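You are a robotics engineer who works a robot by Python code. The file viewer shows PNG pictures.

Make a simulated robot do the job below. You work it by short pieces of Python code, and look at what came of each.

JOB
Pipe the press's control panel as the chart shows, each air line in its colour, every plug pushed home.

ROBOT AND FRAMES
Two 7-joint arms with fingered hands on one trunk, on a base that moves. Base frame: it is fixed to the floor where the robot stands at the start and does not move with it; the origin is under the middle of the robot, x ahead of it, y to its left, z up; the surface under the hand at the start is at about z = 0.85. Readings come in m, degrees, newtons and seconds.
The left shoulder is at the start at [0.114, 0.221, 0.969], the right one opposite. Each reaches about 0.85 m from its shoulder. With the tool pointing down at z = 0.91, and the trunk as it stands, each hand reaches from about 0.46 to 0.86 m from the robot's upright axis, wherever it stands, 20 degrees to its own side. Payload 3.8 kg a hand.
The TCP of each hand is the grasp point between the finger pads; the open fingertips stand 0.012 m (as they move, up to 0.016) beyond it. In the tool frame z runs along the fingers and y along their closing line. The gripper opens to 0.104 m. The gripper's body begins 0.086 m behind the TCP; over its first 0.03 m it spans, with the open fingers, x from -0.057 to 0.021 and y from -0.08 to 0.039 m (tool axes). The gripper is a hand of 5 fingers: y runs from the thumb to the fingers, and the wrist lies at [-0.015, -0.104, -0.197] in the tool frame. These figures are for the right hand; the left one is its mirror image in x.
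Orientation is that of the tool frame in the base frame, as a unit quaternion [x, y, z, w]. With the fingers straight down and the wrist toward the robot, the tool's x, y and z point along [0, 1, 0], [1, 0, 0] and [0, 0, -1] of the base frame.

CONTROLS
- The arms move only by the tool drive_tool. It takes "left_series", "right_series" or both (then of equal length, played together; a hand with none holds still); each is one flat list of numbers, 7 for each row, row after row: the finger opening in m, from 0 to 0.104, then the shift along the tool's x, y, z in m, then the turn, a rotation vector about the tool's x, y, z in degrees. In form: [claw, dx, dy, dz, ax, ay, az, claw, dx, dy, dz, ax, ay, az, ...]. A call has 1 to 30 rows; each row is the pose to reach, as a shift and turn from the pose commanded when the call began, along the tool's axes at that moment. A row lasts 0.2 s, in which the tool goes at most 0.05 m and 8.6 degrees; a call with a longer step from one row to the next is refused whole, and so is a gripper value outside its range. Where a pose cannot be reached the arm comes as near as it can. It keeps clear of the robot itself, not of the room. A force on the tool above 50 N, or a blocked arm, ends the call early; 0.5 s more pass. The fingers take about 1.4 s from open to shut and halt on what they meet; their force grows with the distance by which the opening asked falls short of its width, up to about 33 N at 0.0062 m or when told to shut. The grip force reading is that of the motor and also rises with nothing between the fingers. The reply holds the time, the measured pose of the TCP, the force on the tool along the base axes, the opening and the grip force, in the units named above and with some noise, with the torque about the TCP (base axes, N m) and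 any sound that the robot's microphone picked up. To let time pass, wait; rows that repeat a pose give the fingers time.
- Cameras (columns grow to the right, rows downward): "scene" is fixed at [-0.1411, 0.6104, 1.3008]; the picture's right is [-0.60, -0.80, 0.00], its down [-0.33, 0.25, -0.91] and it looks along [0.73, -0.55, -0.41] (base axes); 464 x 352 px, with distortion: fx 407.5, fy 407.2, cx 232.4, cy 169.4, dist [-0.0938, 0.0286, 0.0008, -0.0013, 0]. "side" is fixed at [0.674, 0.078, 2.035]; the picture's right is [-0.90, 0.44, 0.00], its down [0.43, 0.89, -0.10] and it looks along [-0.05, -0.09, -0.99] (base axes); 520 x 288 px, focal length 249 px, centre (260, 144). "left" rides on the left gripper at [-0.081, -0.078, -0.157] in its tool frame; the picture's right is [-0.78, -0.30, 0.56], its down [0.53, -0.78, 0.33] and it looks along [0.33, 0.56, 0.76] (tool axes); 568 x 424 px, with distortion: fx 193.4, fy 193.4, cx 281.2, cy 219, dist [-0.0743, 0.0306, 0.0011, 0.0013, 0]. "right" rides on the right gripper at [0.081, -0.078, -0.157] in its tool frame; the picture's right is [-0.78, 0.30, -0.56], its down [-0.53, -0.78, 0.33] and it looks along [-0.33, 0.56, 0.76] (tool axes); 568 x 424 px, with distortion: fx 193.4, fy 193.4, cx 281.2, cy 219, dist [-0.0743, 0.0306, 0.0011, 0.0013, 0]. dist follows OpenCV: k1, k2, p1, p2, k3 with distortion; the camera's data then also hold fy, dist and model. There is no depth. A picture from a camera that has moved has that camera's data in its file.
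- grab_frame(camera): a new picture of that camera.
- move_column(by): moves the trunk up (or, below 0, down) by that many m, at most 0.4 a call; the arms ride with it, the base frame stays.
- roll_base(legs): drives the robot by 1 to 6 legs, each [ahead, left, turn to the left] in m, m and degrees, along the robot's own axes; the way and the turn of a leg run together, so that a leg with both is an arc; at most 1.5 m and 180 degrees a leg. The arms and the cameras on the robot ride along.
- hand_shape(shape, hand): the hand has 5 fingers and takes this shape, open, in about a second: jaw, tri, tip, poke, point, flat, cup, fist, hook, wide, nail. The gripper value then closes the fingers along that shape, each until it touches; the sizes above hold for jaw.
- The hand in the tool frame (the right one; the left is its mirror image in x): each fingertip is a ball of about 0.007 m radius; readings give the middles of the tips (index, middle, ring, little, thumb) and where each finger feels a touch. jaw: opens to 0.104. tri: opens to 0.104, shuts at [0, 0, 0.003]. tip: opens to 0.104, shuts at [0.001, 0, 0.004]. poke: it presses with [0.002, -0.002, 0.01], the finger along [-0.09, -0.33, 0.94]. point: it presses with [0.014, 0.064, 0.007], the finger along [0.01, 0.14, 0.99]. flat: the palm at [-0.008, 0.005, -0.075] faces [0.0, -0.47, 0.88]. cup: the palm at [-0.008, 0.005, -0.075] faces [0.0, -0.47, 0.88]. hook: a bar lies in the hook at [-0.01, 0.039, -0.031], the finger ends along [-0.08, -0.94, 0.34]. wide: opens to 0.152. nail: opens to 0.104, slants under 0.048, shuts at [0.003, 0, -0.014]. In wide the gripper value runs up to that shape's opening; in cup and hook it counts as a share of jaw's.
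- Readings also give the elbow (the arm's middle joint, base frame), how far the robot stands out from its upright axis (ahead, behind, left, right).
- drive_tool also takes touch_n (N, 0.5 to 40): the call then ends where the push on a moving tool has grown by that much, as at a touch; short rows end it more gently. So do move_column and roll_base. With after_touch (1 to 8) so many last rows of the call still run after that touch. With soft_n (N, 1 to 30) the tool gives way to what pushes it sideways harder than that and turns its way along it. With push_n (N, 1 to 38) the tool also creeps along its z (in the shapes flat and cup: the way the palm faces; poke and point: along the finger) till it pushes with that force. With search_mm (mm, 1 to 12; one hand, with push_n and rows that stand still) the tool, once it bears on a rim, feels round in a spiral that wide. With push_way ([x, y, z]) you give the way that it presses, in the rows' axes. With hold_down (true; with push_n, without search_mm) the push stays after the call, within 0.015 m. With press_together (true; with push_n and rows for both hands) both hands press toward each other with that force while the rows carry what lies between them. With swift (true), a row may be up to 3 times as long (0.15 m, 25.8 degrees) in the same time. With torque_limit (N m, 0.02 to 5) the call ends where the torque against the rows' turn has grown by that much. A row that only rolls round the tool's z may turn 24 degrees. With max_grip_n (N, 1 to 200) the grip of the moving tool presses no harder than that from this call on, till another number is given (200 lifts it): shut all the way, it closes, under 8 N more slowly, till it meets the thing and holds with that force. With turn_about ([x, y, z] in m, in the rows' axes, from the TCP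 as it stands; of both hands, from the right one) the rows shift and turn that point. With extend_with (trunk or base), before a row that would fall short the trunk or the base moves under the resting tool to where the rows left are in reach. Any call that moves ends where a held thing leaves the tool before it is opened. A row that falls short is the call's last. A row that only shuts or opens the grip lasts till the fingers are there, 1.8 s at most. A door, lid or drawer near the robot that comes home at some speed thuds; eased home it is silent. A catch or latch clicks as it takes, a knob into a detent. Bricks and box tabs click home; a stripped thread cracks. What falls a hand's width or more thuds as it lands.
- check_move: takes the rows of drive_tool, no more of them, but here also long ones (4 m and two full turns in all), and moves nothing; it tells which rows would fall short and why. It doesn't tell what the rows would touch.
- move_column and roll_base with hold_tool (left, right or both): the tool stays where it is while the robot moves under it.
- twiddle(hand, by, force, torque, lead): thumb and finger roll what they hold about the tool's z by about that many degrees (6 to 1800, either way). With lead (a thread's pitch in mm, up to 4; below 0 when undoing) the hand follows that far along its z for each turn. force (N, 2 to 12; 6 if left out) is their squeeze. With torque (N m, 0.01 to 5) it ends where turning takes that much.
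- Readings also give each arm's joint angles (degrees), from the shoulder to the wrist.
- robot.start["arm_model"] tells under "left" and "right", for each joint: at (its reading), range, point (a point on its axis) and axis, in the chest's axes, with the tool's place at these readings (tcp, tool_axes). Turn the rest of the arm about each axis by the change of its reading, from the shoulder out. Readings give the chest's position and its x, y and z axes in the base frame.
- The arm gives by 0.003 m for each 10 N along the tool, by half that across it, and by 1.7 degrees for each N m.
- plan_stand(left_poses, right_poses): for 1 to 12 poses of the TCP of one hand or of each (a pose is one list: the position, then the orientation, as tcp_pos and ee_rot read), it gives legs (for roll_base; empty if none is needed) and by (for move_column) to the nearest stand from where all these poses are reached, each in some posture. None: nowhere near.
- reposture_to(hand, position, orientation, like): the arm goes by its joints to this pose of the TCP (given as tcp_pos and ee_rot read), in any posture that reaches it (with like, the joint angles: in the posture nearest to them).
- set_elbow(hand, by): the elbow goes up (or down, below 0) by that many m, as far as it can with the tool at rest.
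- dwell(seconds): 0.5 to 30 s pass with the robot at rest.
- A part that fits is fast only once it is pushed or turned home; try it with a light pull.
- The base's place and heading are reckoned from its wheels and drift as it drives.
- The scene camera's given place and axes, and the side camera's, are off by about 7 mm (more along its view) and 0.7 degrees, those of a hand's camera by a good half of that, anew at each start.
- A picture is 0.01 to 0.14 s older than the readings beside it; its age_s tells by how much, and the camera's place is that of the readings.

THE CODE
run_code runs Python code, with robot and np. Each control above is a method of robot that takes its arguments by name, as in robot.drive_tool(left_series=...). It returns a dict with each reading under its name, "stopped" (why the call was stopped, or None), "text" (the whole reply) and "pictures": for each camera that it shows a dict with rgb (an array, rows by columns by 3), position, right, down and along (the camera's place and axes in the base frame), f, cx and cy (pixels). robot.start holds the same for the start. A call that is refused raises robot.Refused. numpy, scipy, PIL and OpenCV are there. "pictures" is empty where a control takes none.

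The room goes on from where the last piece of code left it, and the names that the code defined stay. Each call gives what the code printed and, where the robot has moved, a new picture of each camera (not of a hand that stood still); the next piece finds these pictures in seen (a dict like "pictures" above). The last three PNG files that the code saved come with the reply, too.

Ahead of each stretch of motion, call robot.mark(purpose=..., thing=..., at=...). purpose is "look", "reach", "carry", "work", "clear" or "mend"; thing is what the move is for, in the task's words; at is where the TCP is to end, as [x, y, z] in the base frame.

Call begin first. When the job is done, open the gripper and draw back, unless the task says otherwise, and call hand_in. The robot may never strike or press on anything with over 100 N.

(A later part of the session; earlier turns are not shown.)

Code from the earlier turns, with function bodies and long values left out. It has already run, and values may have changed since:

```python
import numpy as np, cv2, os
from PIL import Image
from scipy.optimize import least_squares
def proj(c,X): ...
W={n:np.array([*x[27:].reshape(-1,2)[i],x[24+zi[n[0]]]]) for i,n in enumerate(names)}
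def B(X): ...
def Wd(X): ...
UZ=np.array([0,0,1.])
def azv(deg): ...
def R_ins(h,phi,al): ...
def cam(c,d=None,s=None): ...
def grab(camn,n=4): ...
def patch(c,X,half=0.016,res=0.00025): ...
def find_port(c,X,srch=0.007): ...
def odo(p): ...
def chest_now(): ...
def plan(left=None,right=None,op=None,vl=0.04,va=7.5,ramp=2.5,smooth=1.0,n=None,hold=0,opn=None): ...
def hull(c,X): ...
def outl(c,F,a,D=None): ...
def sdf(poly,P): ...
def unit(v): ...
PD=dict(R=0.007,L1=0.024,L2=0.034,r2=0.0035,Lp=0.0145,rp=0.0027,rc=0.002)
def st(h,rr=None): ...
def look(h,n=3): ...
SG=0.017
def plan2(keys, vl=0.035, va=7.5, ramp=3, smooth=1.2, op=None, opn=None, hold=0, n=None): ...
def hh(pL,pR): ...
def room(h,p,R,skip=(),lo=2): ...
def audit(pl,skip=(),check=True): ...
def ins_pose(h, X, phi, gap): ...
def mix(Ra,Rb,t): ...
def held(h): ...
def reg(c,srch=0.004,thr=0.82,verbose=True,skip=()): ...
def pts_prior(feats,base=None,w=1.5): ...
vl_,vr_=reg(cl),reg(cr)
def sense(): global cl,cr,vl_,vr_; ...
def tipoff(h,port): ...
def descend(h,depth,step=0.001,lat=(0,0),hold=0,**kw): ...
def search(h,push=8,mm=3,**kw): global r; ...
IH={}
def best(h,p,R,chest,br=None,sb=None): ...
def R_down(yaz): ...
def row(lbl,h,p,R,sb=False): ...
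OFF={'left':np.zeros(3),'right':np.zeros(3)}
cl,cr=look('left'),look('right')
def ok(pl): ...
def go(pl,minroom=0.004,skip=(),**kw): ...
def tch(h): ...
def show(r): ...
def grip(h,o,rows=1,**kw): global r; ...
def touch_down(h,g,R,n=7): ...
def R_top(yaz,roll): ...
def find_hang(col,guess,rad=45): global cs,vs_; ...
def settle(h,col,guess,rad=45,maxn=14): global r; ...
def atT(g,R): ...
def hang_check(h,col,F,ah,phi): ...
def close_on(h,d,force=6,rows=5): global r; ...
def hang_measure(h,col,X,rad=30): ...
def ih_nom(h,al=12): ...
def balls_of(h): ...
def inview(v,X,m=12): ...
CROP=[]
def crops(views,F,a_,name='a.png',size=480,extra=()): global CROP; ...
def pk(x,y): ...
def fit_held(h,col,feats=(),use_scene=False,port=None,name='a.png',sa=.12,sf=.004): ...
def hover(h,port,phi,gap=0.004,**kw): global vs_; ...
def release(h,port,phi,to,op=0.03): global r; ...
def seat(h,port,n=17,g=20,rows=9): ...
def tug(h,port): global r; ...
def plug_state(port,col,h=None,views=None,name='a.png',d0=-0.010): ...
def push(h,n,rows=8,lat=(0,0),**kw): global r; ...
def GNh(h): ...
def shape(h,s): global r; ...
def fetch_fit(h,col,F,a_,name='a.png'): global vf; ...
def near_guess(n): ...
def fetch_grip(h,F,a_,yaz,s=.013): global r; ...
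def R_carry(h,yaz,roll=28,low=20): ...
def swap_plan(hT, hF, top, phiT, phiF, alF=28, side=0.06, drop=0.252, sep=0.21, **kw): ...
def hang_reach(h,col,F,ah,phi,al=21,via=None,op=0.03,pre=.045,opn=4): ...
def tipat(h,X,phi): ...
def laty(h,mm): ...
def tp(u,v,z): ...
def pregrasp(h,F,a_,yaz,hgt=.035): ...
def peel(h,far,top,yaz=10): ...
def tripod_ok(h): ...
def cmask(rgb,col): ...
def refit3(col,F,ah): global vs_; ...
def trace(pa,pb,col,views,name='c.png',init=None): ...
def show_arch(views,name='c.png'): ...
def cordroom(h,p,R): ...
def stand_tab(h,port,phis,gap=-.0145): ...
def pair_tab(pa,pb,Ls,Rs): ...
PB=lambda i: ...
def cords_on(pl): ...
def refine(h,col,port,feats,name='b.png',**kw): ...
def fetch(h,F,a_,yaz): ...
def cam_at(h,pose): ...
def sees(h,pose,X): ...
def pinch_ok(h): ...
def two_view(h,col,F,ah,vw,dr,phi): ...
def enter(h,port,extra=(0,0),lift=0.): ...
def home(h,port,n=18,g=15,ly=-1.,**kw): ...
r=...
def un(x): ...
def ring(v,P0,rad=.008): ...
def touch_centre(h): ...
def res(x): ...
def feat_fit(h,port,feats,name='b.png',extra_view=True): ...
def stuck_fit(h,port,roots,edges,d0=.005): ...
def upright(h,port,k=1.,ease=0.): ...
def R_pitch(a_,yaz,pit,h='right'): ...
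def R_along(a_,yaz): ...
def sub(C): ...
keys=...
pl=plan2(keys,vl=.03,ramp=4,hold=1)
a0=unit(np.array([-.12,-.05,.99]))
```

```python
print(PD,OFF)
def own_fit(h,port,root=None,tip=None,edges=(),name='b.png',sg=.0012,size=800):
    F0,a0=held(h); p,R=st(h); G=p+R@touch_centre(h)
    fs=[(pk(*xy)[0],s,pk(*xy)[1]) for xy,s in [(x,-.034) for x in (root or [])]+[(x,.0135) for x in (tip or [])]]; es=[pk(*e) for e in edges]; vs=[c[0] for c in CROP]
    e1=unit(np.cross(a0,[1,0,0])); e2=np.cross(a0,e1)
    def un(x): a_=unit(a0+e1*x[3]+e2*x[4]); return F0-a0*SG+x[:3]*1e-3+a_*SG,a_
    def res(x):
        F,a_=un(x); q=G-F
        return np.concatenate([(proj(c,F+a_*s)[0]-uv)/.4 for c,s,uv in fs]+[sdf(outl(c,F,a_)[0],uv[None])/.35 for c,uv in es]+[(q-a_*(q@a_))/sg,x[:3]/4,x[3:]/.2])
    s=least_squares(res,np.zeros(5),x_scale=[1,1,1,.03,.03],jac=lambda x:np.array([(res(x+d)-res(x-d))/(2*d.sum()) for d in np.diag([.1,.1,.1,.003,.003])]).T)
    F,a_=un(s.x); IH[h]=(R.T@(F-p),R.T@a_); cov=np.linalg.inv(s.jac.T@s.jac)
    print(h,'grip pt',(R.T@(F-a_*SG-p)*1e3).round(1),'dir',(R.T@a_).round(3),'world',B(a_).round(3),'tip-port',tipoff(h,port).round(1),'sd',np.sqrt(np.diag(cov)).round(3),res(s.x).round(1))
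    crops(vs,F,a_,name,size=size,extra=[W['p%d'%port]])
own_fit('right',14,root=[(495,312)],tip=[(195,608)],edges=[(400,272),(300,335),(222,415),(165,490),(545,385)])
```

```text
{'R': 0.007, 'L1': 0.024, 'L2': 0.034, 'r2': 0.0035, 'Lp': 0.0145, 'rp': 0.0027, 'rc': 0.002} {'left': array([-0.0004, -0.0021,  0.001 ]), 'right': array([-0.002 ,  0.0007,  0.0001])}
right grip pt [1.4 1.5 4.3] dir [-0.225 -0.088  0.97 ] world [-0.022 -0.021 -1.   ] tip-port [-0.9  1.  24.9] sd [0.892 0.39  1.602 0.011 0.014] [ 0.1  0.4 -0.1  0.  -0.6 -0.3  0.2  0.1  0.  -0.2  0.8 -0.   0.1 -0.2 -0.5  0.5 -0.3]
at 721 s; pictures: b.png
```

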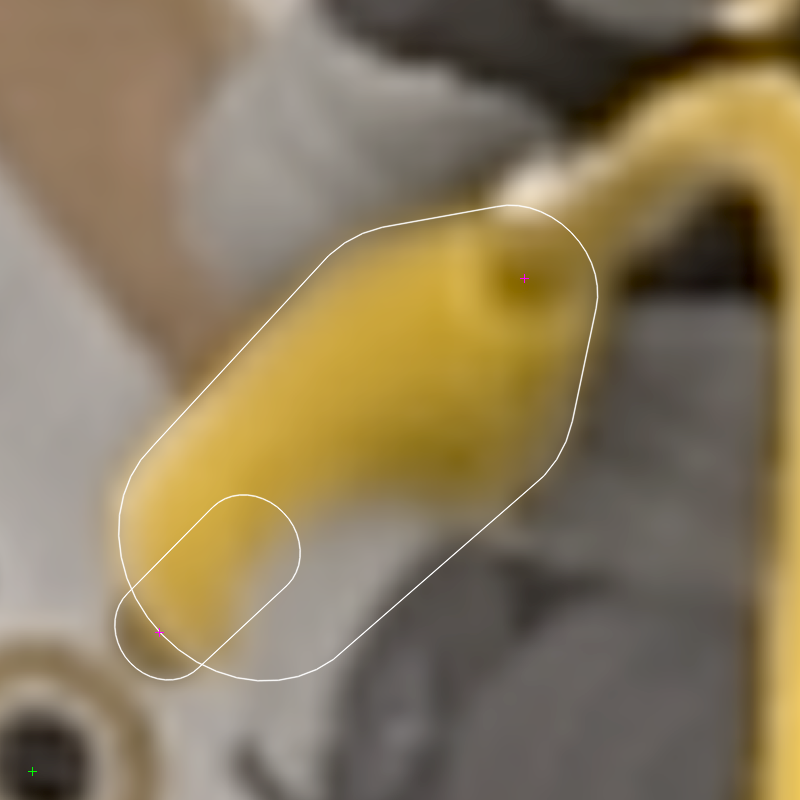

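```python
print(find_port(cam(cr),W['p14'],.004),proj(cam(cr),W['p14']))
vr_=reg(cr,thr=.55); OFF['right']=OFF['right']+vr_['shift']
CROP=[(vr_,)+CROP[0][1:]]
own_fit('right',14,root=[(524,278)],tip=[(160,632)],edges=[(330,258),(230,365),(135,470),(580,380)])
hover('right',14,-60,gap=.005)
crops([vr_],*held('right'),'a.png',size=800,extra=[W['p14']]); print(touch_centre('right')*1e3)
```

```text
(array([262.4797, 269.9992]), np.float32(0.717322), array([-0.0003, -0.    ,  0.    ]), array([[[169, 162, 154],
        [169, 162, 154],
        [170, 163, 155],
        ...,
        [199, 191, 185],
        [199, 192, 185],
        [199, 192, 185]],

       [[168, 161, 153],
        [169, 162, 154],
        [169, 162, 154],
        ...,
        [199, 191, 185],
        [199, 191, 185],
        [199, 191, 185]],

       [[168, 161, 153],
        [168, 161, 153],
        [169, 162, 154],
        ...,
        [199, 191, 184],
        [199, 191, 184],
        [199, 191, 184]],

       ...,

       [[ 94,  88,  83],
        [ 86,  80,  76],
        [ 80,  74,  69],
        ...,
        [210, 172,  99],
        [206, 171, 103],
        [201, 168, 104]],

       [[ 85,  80,  75],
        [ 78,  72,  68],
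        [ 68,  63,  59],
        ...,
        [210, 172,  96],
        [208, 172, 100],
        [204, 170, 103]],

       [[ 76,  70,  66],
        [ 68,  62,  58],
        [ 62,  56,  52],
        ...,
        [210, 171,  92],
        [209, 171,  97],
        [206, 171, 100]]], shape=(121, 121, 3), dtype=uint8)) [[262.6636 269.9072]]
right reg [14] [ 0.2 -0.   0.1] [ 0.  0. -0.] rms 0.01
right grip pt [1.3 1.6 4.6] dir [-0.226 -0.087  0.97 ] world [-0.021 -0.021 -1.   ] tip-port [-0.4  1.  24.7] sd [0.896 0.391 1.623 0.011 0.014] [ 0.1  0.1  0.1  0.1 -0.3 -0.2  0.  -0.1 -0.4  0.7 -0.   0.   0.  -0.1 -0.  -0. ]
right room {'plugs': 22}
t 722.2 
left: B[0.4161 0.0098 0.9628] F[-0.6 -0.5  0. ] op 0.0059 ff 7.1 q[97, 52, -90, 120, 72, -51, 44] elb[0.2  0.41 1.15] touch [[-4.9, 2.8, 3.2], [5.6, 4.5, 3.9], None, None, [1.3, -7.6, 3.1]]
right: B[0.6354 0.0138 0.9262] F[ 0.7 -0.8 -0.2] op 0.0028 ff 10.1 q[81, 11, -64, 53, 70, -54, 10] elb[ 0.29 -0.27  1.08] touch [[6.9, 7.2, 4.1], [-3.3, 2.0, 2.7], None, None, [0.0, -4.1, 2.5]]
left reg [2, 3, 4, 5, 7] [ 0.6 -1.4  1.4] [ 0.02 -0.    0.01] rms 0.08
right no ports
tip-port [ 0.5 -0.6  4.5]
[3.2919 1.6461 3.1   ]
at 722 s; pictures: scene, right, side, b.png, a.png
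```

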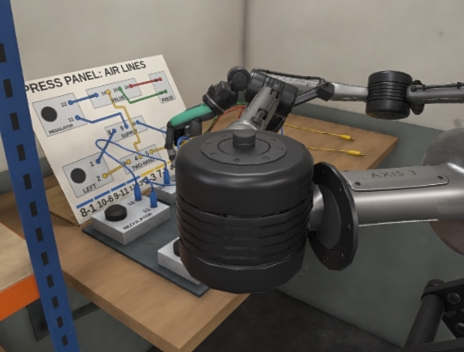

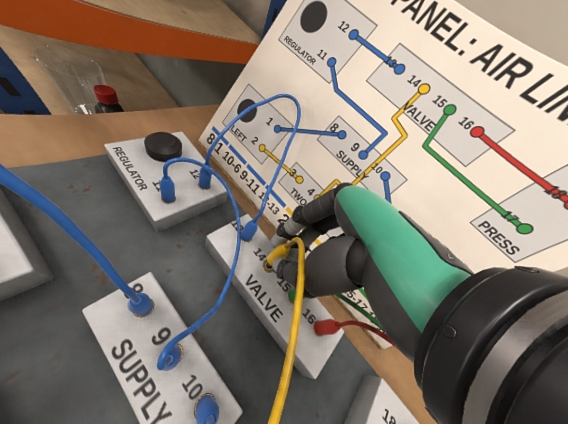

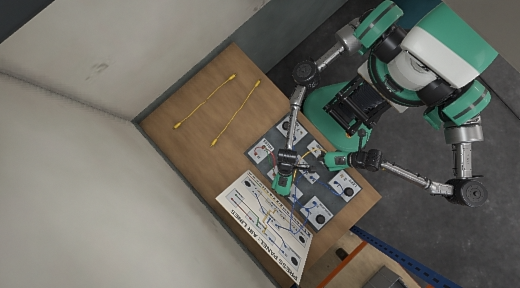

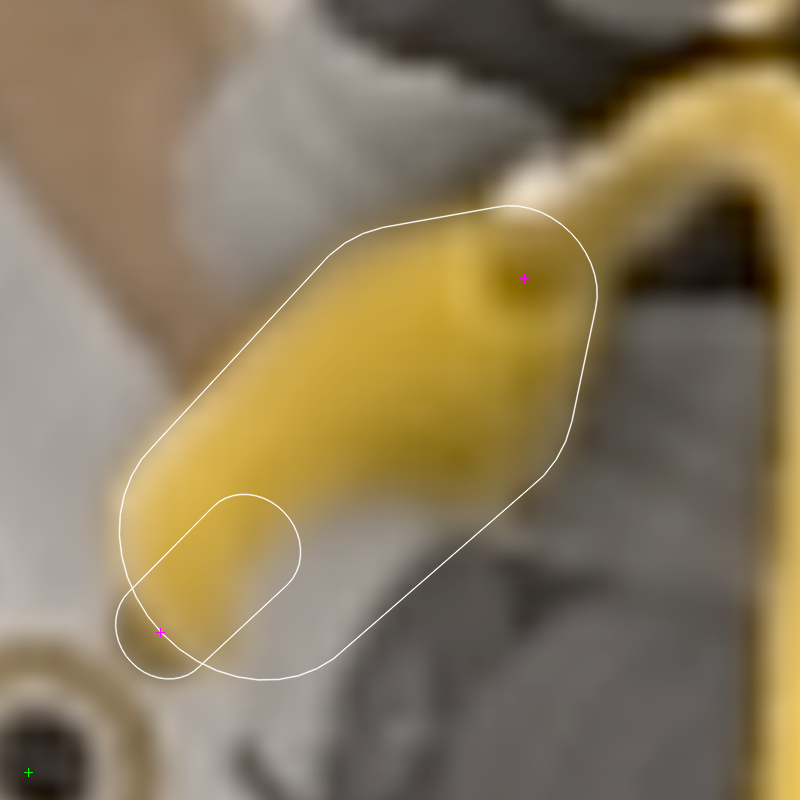

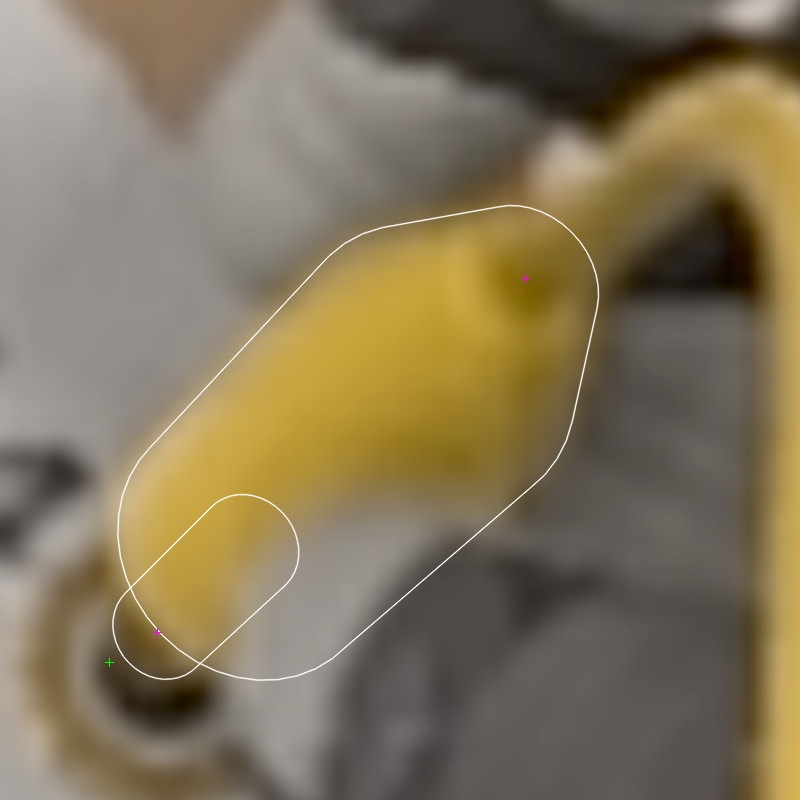

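```python
print(OFF)
for i in range(2):
    c=look('right'); cc=cam(c); print(proj(cc,W['p14']),B(cc['position']).round(4),B(cc['along']).round(4))
    c=look('left'); reg(c)
cc=cam(look('right')); crops([cc],*held('right'),'a.png',size=800,extra=[W['p14']])
```

```text
{'left': array([-0.0003, -0.0021,  0.001 ]), 'right': array([ 0.0001, -0.002 ,  0.0002])}
[[266.3444 264.7729]] [0.5355 0.0052 1.0879] [ 0.6126  0.17   -0.7719]
left reg [2, 3, 4, 5, 7] [ 0.6 -1.4  1.4] [ 0.02 -0.    0.01] rms 0.08
[[266.3444 264.7729]] [0.5355 0.0052 1.0879] [ 0.6126  0.17   -0.7719]
left reg [2, 3, 4, 5, 7] [ 0.6 -1.4  1.4] [ 0.02 -0.    0.01] rms 0.08
at 722 s; pictures: a.png
```

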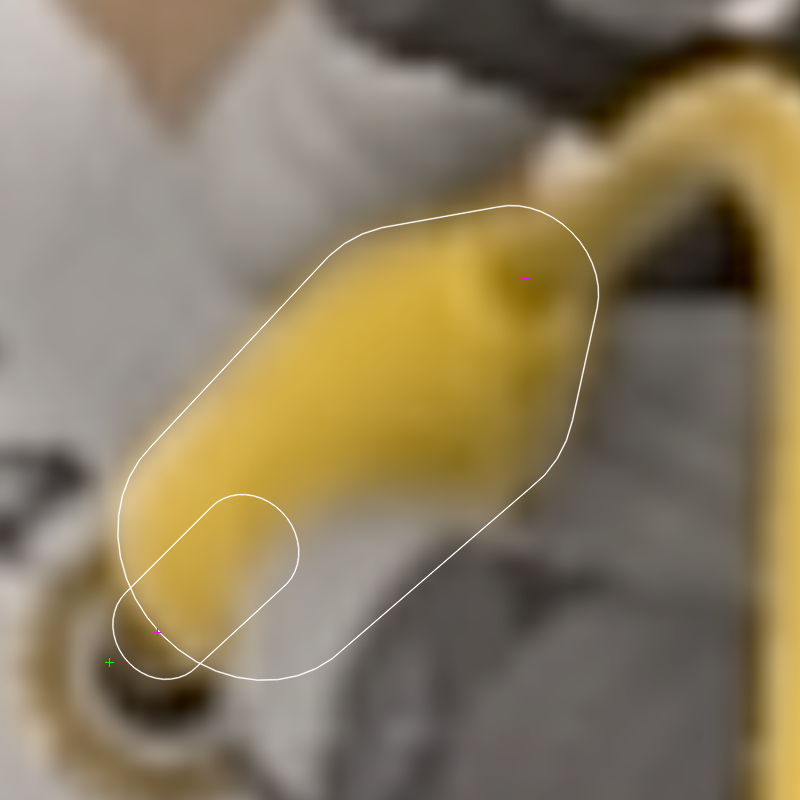

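```python
def ring_reg(h,c,port,srch=.005):
    # register on a partly hidden ring: template match ignoring the pixels covered by plug and fingers
    cc=cam(c); X=W['p%d'%port]; res=.00025; im,g=patch(cc,X,.011+srch,res); f=im.astype(np.float32)
    GX,GY=np.meshgrid(g,g,indexing='ij'); P=np.c_[GX.ravel()+X[0],GY.ravel()+X[1],np.full(GX.size,X[2])]; uv=proj(cc,P)
    m=np.ones(len(P),bool)
    if h in IH:
        for o in outl(cc,*held(h))[:2]: m&=sdf(o,uv)>1.0
    for ctr,rad in balls_of(h):
        q=proj(cc,ctr)[0]; m&=np.linalg.norm(uv-q,axis=1)>rad*cc['f']/np.linalg.norm(ctr-cc['position'])+1
    m=m.reshape(GX.shape); L=f.mean(2); best_=None
    for du in np.arange(-srch,srch,.0002):
        for dv in np.arange(-srch,srch,.0002):
            rr=np.hypot(GX-du,GY-dv); k=m&(rr<.0105); T=np.interp(rr[k],RP[0],RP[1]); s=np.corrcoef(T,L[k])[0,1]
            if best_ is None or s>best_[0]: best_=(s,du,dv)
    sh=-np.array([best_[1],best_[2],0]); o=dict(cc); o['position']=cc['position']+sh; o['shift']=sh
    print(h,'ring score %.2f'%best_[0],'shift',(B(sh)*1e3).round(1),'seen',m[np.hypot(GX-best_[1],GY-best_[2])<.0105].mean().round(2)); return o
# radial profile of a free ring from the left camera
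im,g=patch(vl_,W['p5'],.012,.00025); rr=np.hypot(*np.meshgrid(g,g)); e=np.arange(0,.0115,.0005)
RP=(e[:-1]+.00025,np.array([im.mean(2)[(rr>=a)&(rr<b)].mean() for a,b in zip(e[:-1],e[1:])])); print(RP[1].round())
print(balls_of('right')[:2])
cr=look('right'); vr_=ring_reg('right',cr,14); OFF['right']=OFF['right']+vr_['shift']
print(tipoff('right',14).round(1))
def ringpts(port,rads=(.0035,.0082)): return [W['p%d'%port]+q*np.array([np.cos(t),np.sin(t),0]) for q in rads for t in np.arange(0,6.28,.5)]
crops([vr_],*held('right'),'a.png',size=800,extra=[W['p14']]+ringpts(14))
```

```text
[ 52.  51.  49.  47.  54.  68.  89. 115. 138. 154. 161. 159. 149. 138. 132. 136. 146. 156. 163. 166. 166. 165.]
[(array([0.6044, 0.2145, 0.9248]), 0.008), (array([0.5994, 0.1925, 0.9233]), 0.0098)]
right ring score 0.84 shift [-3.2  2.7  0. ] seen 0.35
[-2.6  2.1  4.5]
at 722 s; pictures: a.png
```

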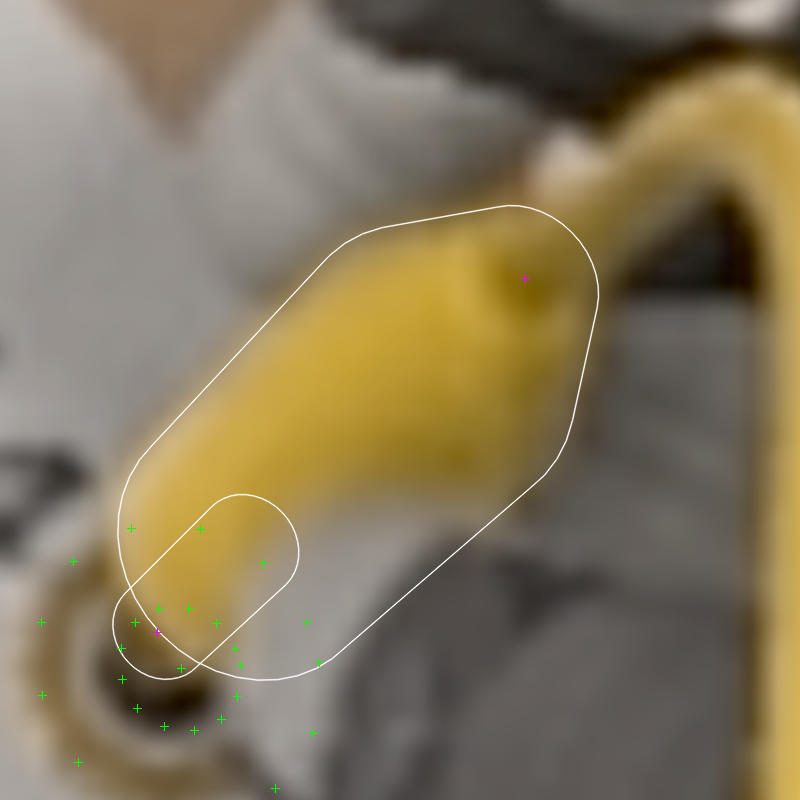

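```python
def hand_reg(h,port,x,y):
    v,uv=pk(x,y); X=W['p%d'%port]
    s=least_squares(lambda d:proj(v,X+np.r_[d*1e-3,0])[0]-uv,[0,0.],diff_step=None,x_scale=1); sh=-np.r_[s.x*1e-3,0]
    o=dict(v); o['position']=v['position']+sh; OFF[h]=OFF[h]+sh; print('shift',(B(sh)*1e3).round(1),'tip-port',tipoff(h,port).round(1)); return o
vr_=hand_reg('right',14,159,671)
crops([vr_],*held('right'),'a.png',size=800,extra=[W['p14']]+ringpts(14))
print(B(np.array(st('right')[0])),OFF)
```

```text
shift [ 1.1 -0.6  0. ] tip-port [-1.5  1.4  4.5]
[0.6343 0.0127 0.9262] {'left': array([-0.0013, -0.0009, -0.0004]), 'right': array([-0.0025, -0.0007,  0.0002])}
at 722 s; pictures: a.png
```

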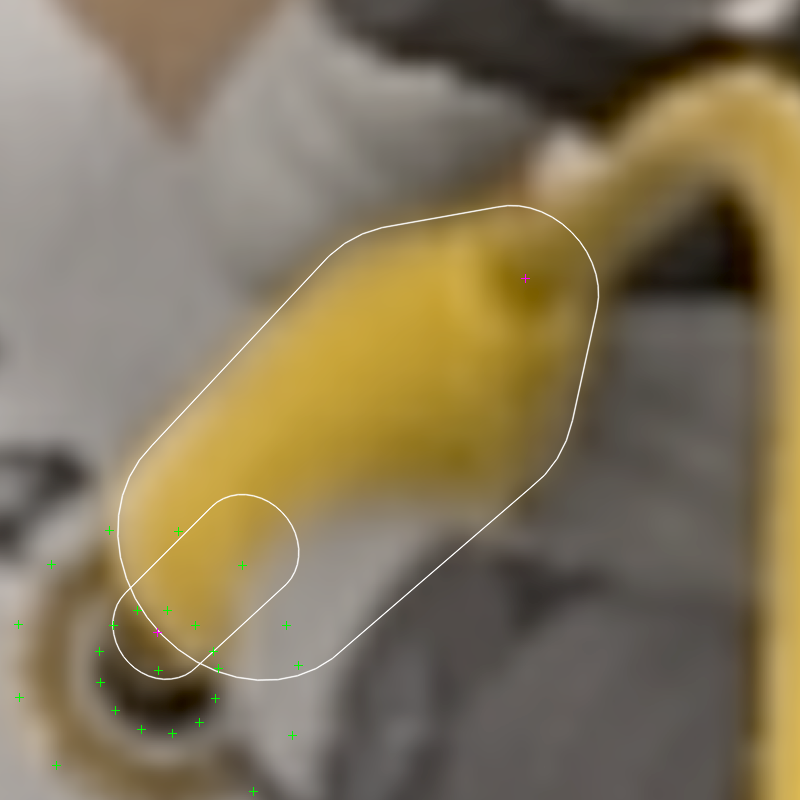

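```python
ok14=home('right',14,n=18,g=15); print(ok14)
cr=look('right'); vr_=cam(cr); crops([vr_],*held('right'),'a.png',size=800,extra=[W['p14']])
```

```text
entered [ 0.6 -0.3 -6.4] [-0.7  0.4  3.4]  0.0032 [[7.1, 8.0, 3.6], [-3.7, 0.9, 1.1], None, None, [-0.6, -3.7, 2.6]]
t 727.1 
left: B[0.4156 0.0092 0.9629] F[-0.  -1.   0.4] op 0.0059 ff 6.5 q[97, 52, -90, 120, 72, -51, 44] elb[0.2  0.41 1.15] touch [[-5.2, 2.6, 3.4], [5.9, 5.0, 3.1], None, None, [0.6, -6.8, 2.9]]
right: B[0.6335 0.0105 0.9055] F[-4.1 -2.5 15. ] op 0.0021 ff 14.6 q[79, 11, -64, 52, 69, -52, 8] elb[ 0.28 -0.27  1.07] touch [[8.2, 9.1, 3.8], None, None, None, [-0.4, -2.8, 2.2]]
depth [ -2.   -0.5 -16.1]
False
at 727 s; pictures: scene, right, side, a.png
```

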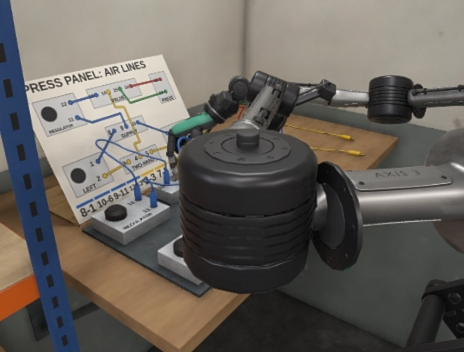

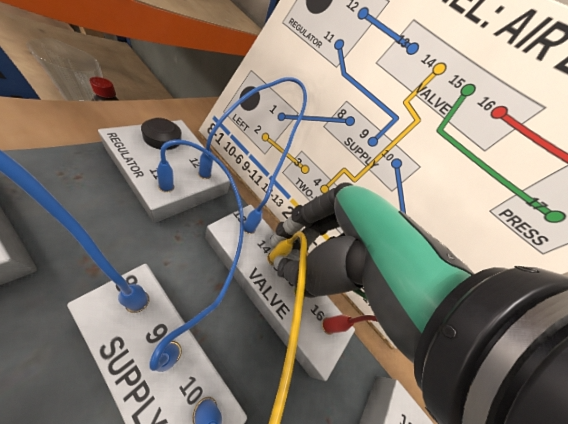

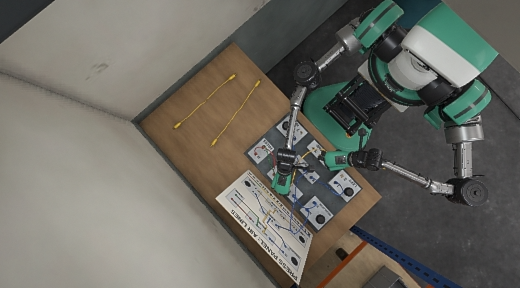

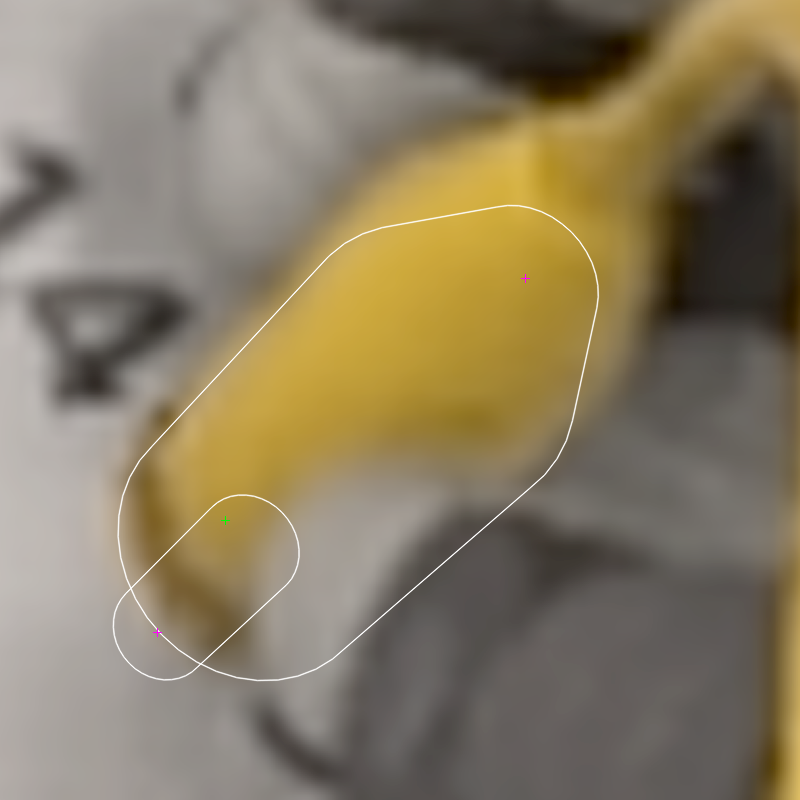

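```python
h='right'; port=14
def stuck_own(h,port,root,edges,ring_edges,size=800,name='b.png'):
    # one camera: plug standing in its port, camera shift fitted on the ring's outer edge
    P0=W['p%d'%port]; v=CROP[0][0]; rt=pk(*root)[1]; es=np.array([pk(*e)[1] for e in edges]); rg=np.array([pk(*e)[1] for e in ring_edges]); p,R=st(h)
    circ=np.array([[np.cos(t),np.sin(t),0] for t in np.arange(0,6.28,.1)])*.0083+P0
    def un(x):
        a_=unit(-UZ+Wd([x[0],x[1],0])); sh=Wd([x[3],x[4],0])*1e-3; c=dict(v); c['position']=v['position']+sh
        return P0-UZ*.003-a_*(x[2]+3)*1e-3,a_,c,sh
    def res(x):
        F,a_,c,sh=un(x)
        return np.concatenate([(proj(c,F-a_*.034)[0]-rt)/.4,sdf(outl(c,F,a_)[0],es)/.35,sdf(hull(c,circ),rg)/.35,x[3:]/2.5,x[:2]/.15])
    s=least_squares(res,[0,0,3.,0,0.],x_scale=[.05,.05,1,1,1],jac=lambda x:np.array([(res(x+d)-res(x-d))/(2*d.sum()) for d in np.diag([.003,.003,.1,.1,.1])]).T)
    F,a_,c,sh=un(s.x); OFF[h]=OFF[h]+sh; p,R=st(h); IH[h]=(R.T@(F-p),R.T@a_)
    print('pin dir, face, shift',s.x.round(3),'sd',np.sqrt(np.diag(np.linalg.inv(s.jac.T@s.jac))).round(3),res(s.x).round(1),'in tool',(R.T@(F-a_*SG-p)*1e3).round(1),(R.T@a_).round(2))
    crops([c],F,a_,name,size=size,extra=[P0]+ringpts(port,(.0083,))); return c
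vr_=stuck_own('right',14,(588,160),[(400,165),(300,275),(215,385),(168,470),(195,570),(650,260),(590,400)],[(150,425),(122,500),(150,600),(220,662)])
print(B(st('right')[1].T).round(2))
```

```text
pin dir, face, shift [-0.08  -0.051  1.902 -2.176  1.95 ] sd [0.026 0.011 0.963 0.263 0.248] [ 0.5  0.5 -0.8  0.1 -0.2 -0.3  0.1  0.2 -0.1  0.   0.3  0.1 -0.4 -0.9  0.8 -0.5 -0.3] in tool [1.3 4.9 1.4] [-0.23 -0.19  0.95]
[[-0.49  0.84  0.23]
 [ 0.87  0.48  0.09]
 [-0.03  0.25 -0.97]]
at 727 s; pictures: b.png
```

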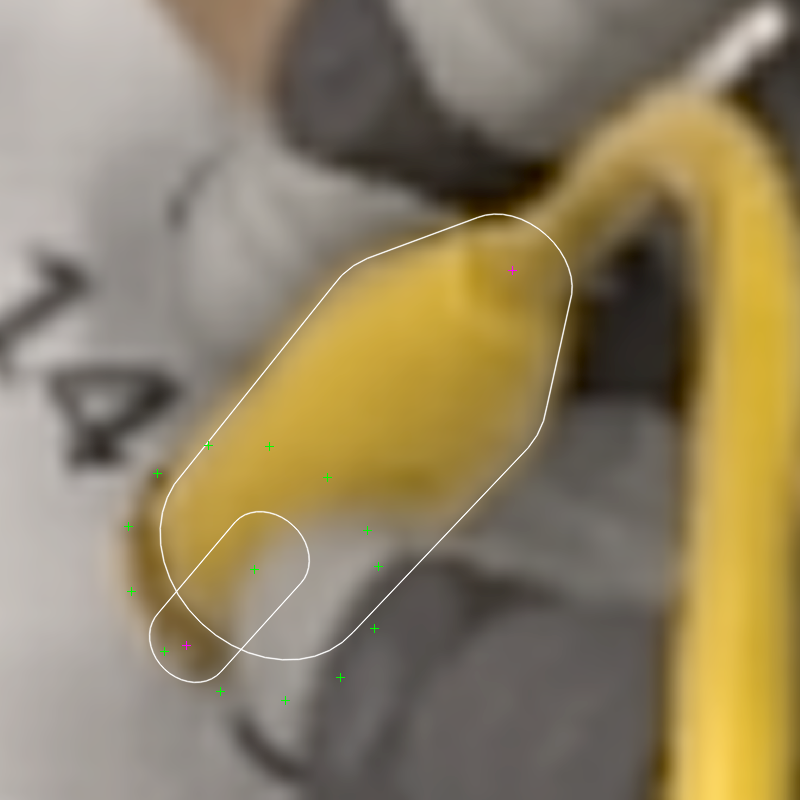

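```python
upright('right',14,k=.8)
if 'snap' not in r['text']: push('right',20,7,max_grip_n=15)
print(tipoff('right',14).round(1),[l for l in r['text'].split('\n') if 'heard' in l])
cr=look('right'); vr_=cam(cr); crops([vr_],*held('right'),'a.png',size=800,extra=[W['p14']])
```

```text
turned 4.3 [-0.6 -0.7 10.3] [  0.1  -0.7 -13.9] []
t 729.8 
left: B[0.4128 0.0091 0.9625] F[-0.7 -0.6  0. ] op 0.0059 ff 7.3 q[97, 52, -90, 120, 72, -51, 44] elb[0.2  0.42 1.15] touch [[-5.1, 3.3, 2.7], [5.6, 5.3, 4.6], None, None, [0.5, -6.8, 2.9]]
right: B[0.6316 0.0102 0.8998] F[-2.1 -1.8 17.9] op 0.0021 ff 15.1 q[75, 15, -64, 58, 67, -47, 10] elb[ 0.27 -0.29  1.05] touch [[8.4, 9.9, 4.2], None, None, None, [-0.6, -2.0, 2.0]]
EXTRA ['heard: snap']
[ -1.4  -0.5 -18. ] ['heard: snap']
at 730 s; pictures: scene, right, side, a.png
```

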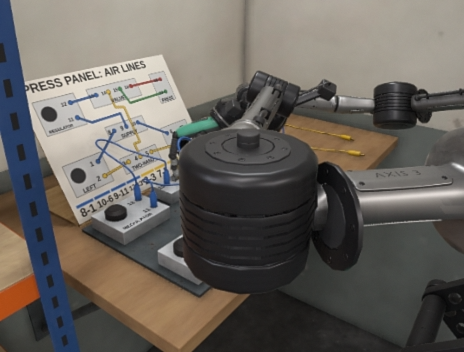

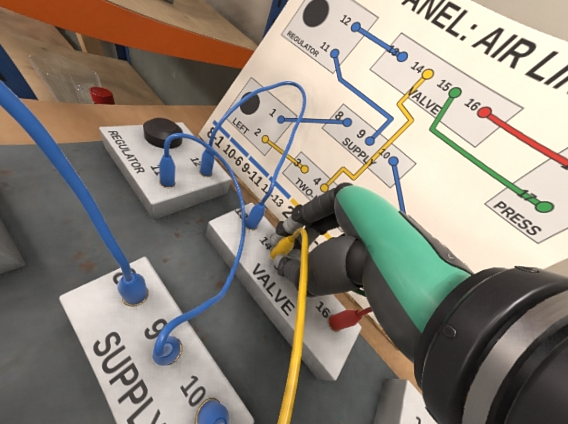

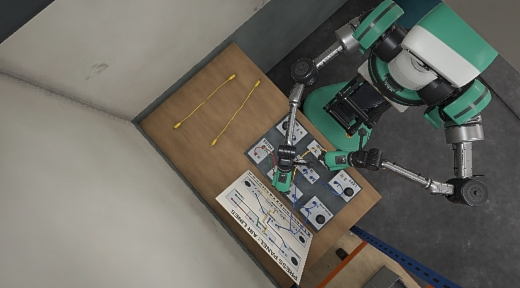

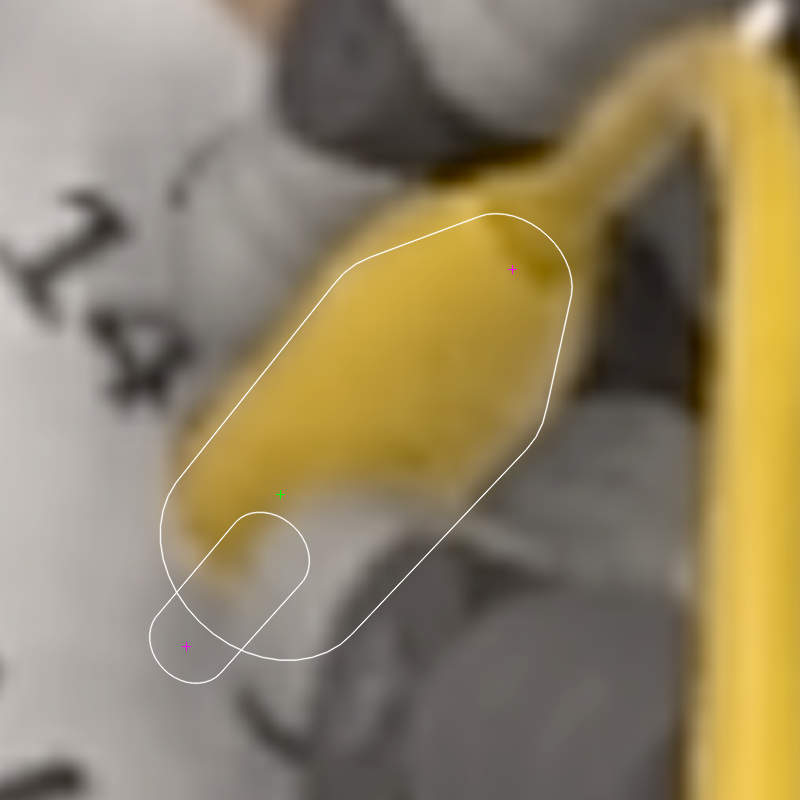

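```python
print(tug('right',14))
for X in ([.40,-.22,1.0],[.37,-.2,.98],[.37,-.25,1.0],[.35,-.17,.97]):
    for phi in (-90,-75,-60):
        po=(Wd(X),R_ins('right',phi,10)); print(X,phi,sees('right',po,W['p4']+UZ*.01),int(cordroom('right',*po)*1e3),{k:int(v*1e3) for k,v in room('right',*po).items() if v<.06},int(hh(ins_pose('left',W['p4'],55,0),po)*1e3),int(best('right',*po,chest_now(),-1,False)[0]))
```

```text
tug [-1.3  0.3 -5.7] [  1.1  -2.1 -18.2] 0.0007 []
True
[0.4, -0.22, 1.0] -90 (array([103., 184.]), 'el 53 az -121 dist 0.33') 73 {} 163 10
[0.4, -0.22, 1.0] -75 (array([144., 162.]), 'el 50 az -120 dist 0.35') 67 {} 186 14
[0.4, -0.22, 1.0] -60 (array([183., 151.]), 'el 47 az -118 dist 0.37') 62 {} 186 19
[0.37, -0.2, 0.98] -90 (array([132., 167.]), 'el 50 az -131 dist 0.32') 76 {} 139 3
[0.37, -0.2, 0.98] -75 (array([171., 153.]), 'el 47 az -129 dist 0.34') 71 {} 163 7
[0.37, -0.2, 0.98] -60 (array([207., 147.]), 'el 44 az -126 dist 0.35') 70 {} 168 12
[0.37, -0.25, 1.0] -90 (array([ 99., 158.]), 'el 48 az -123 dist 0.36') 114 {} 192 5
[0.37, -0.25, 1.0] -75 (array([148., 141.]), 'el 45 az -122 dist 0.38') 108 {} 217 9
[0.37, -0.25, 1.0] -60 (array([191., 135.]), 'el 42 az -121 dist 0.40') 104 {} 219 15
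[0.35, -0.17, 0.97] -90 (array([163., 165.]), 'el 50 az -141 dist 0.31') 77 {} 112 -99
[0.35, -0.17, 0.97] -75 (array([197., 155.]), 'el 47 az -138 dist 0.32') 76 {} 138 2
[0.35, -0.17, 0.97] -60 (array([228., 154.]), 'el 44 az -134 dist 0.34') 73 {} 145 7
at 733 s; pictures: scene, side
```

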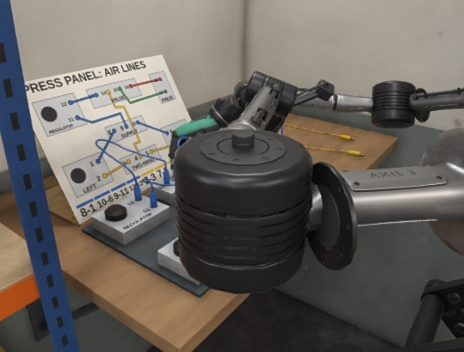

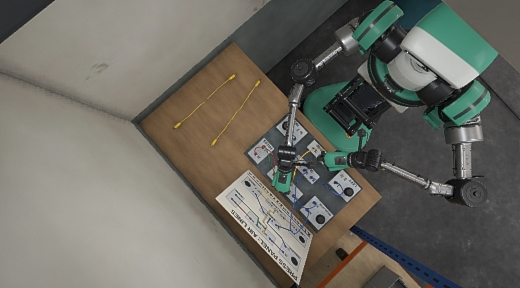

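```python
p,R=st('right'); Rv=R_ins('right',-70,10); VW=(Wd([.41,-.275,1.0]),Rv)
def exit14(p,R): return [(p+UZ*.02+azv(-60)*.005,R),(p+UZ*.055+azv(-70)*.012,R),(Wd([.615,-.03,1.04]),mix(R,Rv,.2)),(Wd([.555,-.12,1.10]),mix(R,Rv,.5)),(Wd([.465,-.22,1.085]),mix(R,Rv,.8)),VW]
pl=plan(right=exit14(p,R),vl=.04,smooth=.7,ramp=4,hold=1); audit(pl,skip=(14,)); print([int(cordroom('right',*x)*1e3) for x in pl[0]['right']]); print(sees('right',VW,W['p4']+UZ*.01))
```

```text
right {'wall': 255, 'rack': 353, 'bench': 47, 'blocks': 13, 'chart': 50, 'knob': 109, 'plugs': 9}
hands [38, 66, 114, 132, 146, 169, 200, 221, 230, 230]
span [226, 221, 215, 216, 228, 238, 257, 270, 281, 282]
right [36, 44, 55, 50, 33, 22, 21]
rows 19 ['every row is in reach']
[-2, 5, 17, 29, 51, 62, 61, 53, 49, 46, 49, 58, 71, 82, 93, 102, 108, 109, 109]
(array([127., 135.]), 'el 43 az -112 dist 0.39')
at 733 s; pictures: scene, side
```

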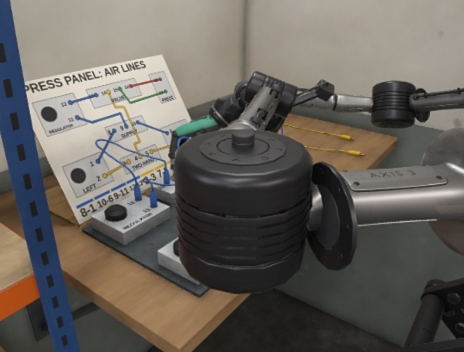

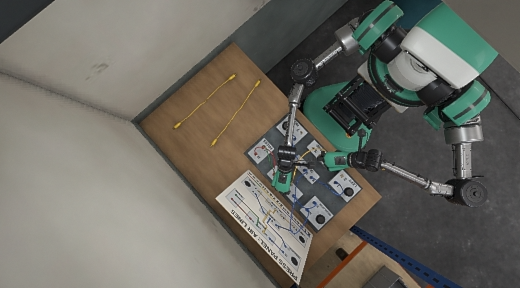

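```python
w=release('right',14,-60,VW,op=.028); p,R=st('right')
go(plan(right=exit14(p,R),vl=.04,smooth=.7,ramp=4,hold=1),skip=(14,),minroom=0); show(r)
sense(); vs_=cam(grab('scene',4))
fit_held('left','Y',port=4,name='a.png'); print(touch_centre('left')*1e3)
```

```text
released 0.0301 None
right room {'blocks': 19, 'plugs': 12}
t 739.1 
left: B[0.4166 0.0095 0.9631] F[-0.5 -0.7 -1.3] op 0.0054 ff 7.3 q[97, 52, -90, 120, 72, -51, 44] elb[0.2  0.41 1.15] touch [[-5.2, 2.7, 3.3], [5.9, 5.8, 5.4], None, None, [0.8, -7.8, 3.6]]
right: B[ 0.41   -0.2745  0.9952] F[-0.4 -1.   0.1] op 0.03 ff 0.1 q[62, 85, -47, 122, 89, -60, 21] elb[ 0.05 -0.53  1.14]
right miss [ 0.   0.5 -4.8] 0.52
t 739.1 
left: B[0.4166 0.0095 0.9631] F[-0.5 -0.7 -1.3] op 0.0054 ff 7.3 q[97, 52, -90, 120, 72, -51, 44] elb[0.2  0.41 1.15] touch [[-5.2, 2.7, 3.3], [5.9, 5.8, 5.4], None, None, [0.8, -7.8, 3.6]]
right: B[ 0.41   -0.2745  0.9952] F[-0.4 -1.   0.1] op 0.03 ff 0.1 q[62, 85, -47, 122, 89, -60, 21] elb[ 0.05 -0.53  1.14]
left reg [2, 3, 4, 5, 7] [ 1.4 -1.3  1.1] [ 0.03 -0.    0.02] rms 0.07
right reg [2, 3, 4, 5, 7] [ 0.5 -0.6 -0.8] [-0.01  0.01 -0.04] rms 0.09
left grip pt [1.5 0.1 4. ] dir in tool [ 0.333 -0.098  0.938] world [ 0.051  0.138 -0.989] tip-port [-2.5  7.1 41.3] []
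[ 1.3337 -0.224   4.1   ]
at 739 s; pictures: scene, right, side, a.png
```

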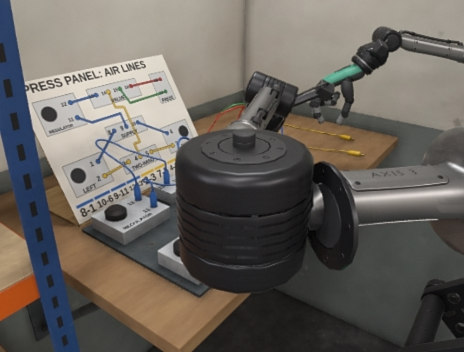

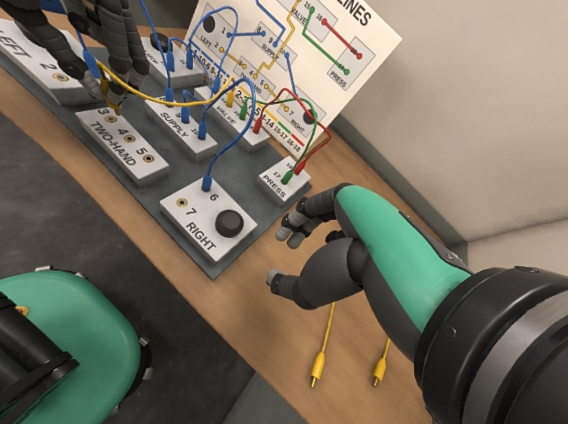

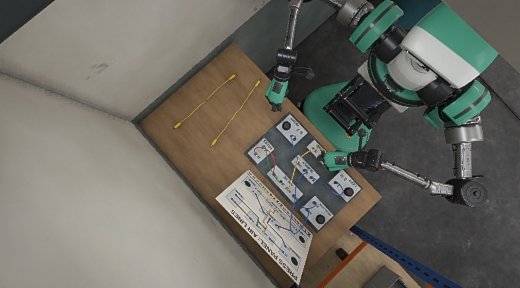

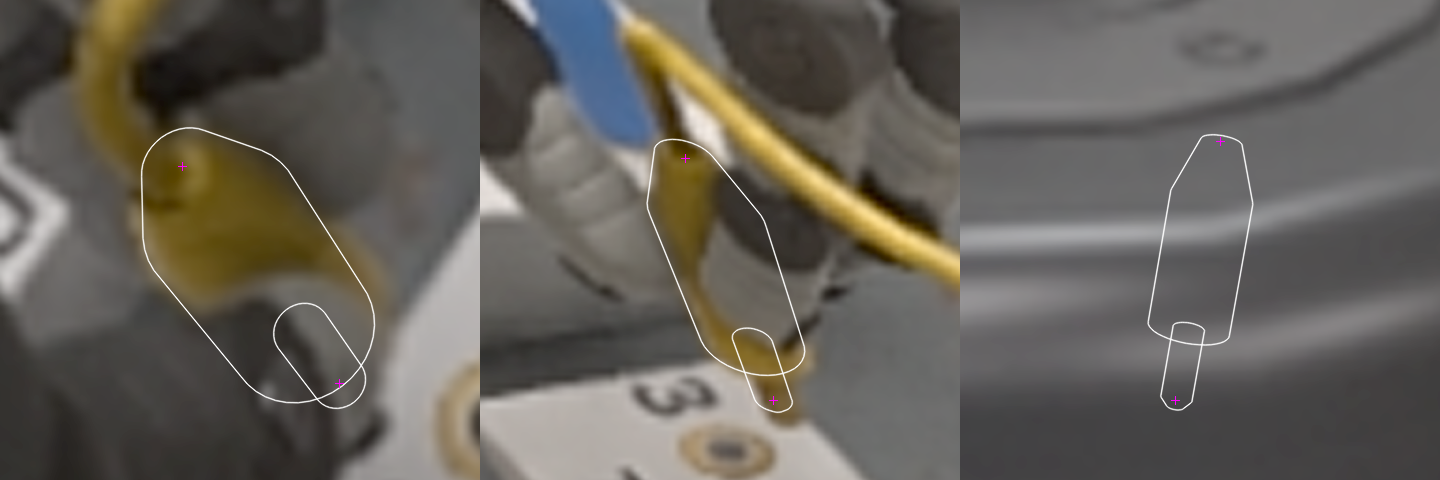

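```python
own_fit('left',4,root=[(170,178),(682,156)],tip=[(787,413)],edges=[(388,295),(348,238),(814,355),(700,315),(655,210)],size=480)
hover('left',4,55,gap=.004)
crops([vl_,vr_],*held('left'),'a.png',size=640,extra=[W['p4']])
```

```text
left grip pt [1.4 0.7 4.5] dir [ 0.256 -0.048  0.966] world [ 0.047  0.043 -0.998] tip-port [-2.2  3.6 40.7] sd [0.152 0.232 0.338 0.012 0.009] [ 0.2 -0.5  1.  -0.4  0.6  1.   1.1 -0.  -0.1 -1.1 -1.3 -0.7  0.2 -0.   0.1 -0.1 -0.1  0.5 -0.1]
t 740.8 
left: B[0.4193 0.0104 0.9262] F[-0.2 -0.3 -0.1] op 0.0069 ff 7.3 q[92, 51, -91, 116, 72, -46, 40] elb[0.2  0.41 1.13] touch [[-5.9, 4.1, 3.2], [5.3, 4.8, 3.8], None, None, [0.0, -6.6, 2.1]]
right: B[ 0.4103 -0.2756  0.996 ] F[0.4 0.6 0.8] op 0.03 ff 0.1 q[62, 85, -47, 122, 89, -60, 21] elb[ 0.06 -0.53  1.14]
left reg [2, 3, 5, 7] [ 0.2 -0.9 -0.7] [-0.    0.01  0.02] rms 0.08
right reg [2, 5, 7] [ 0.4 -0.5 -0.7] [-0.02  0.02 -0.05] rms 0.06
tip-port [1.  2.1 3.7]
at 741 s; pictures: scene, left, side, b.png, a.png
```

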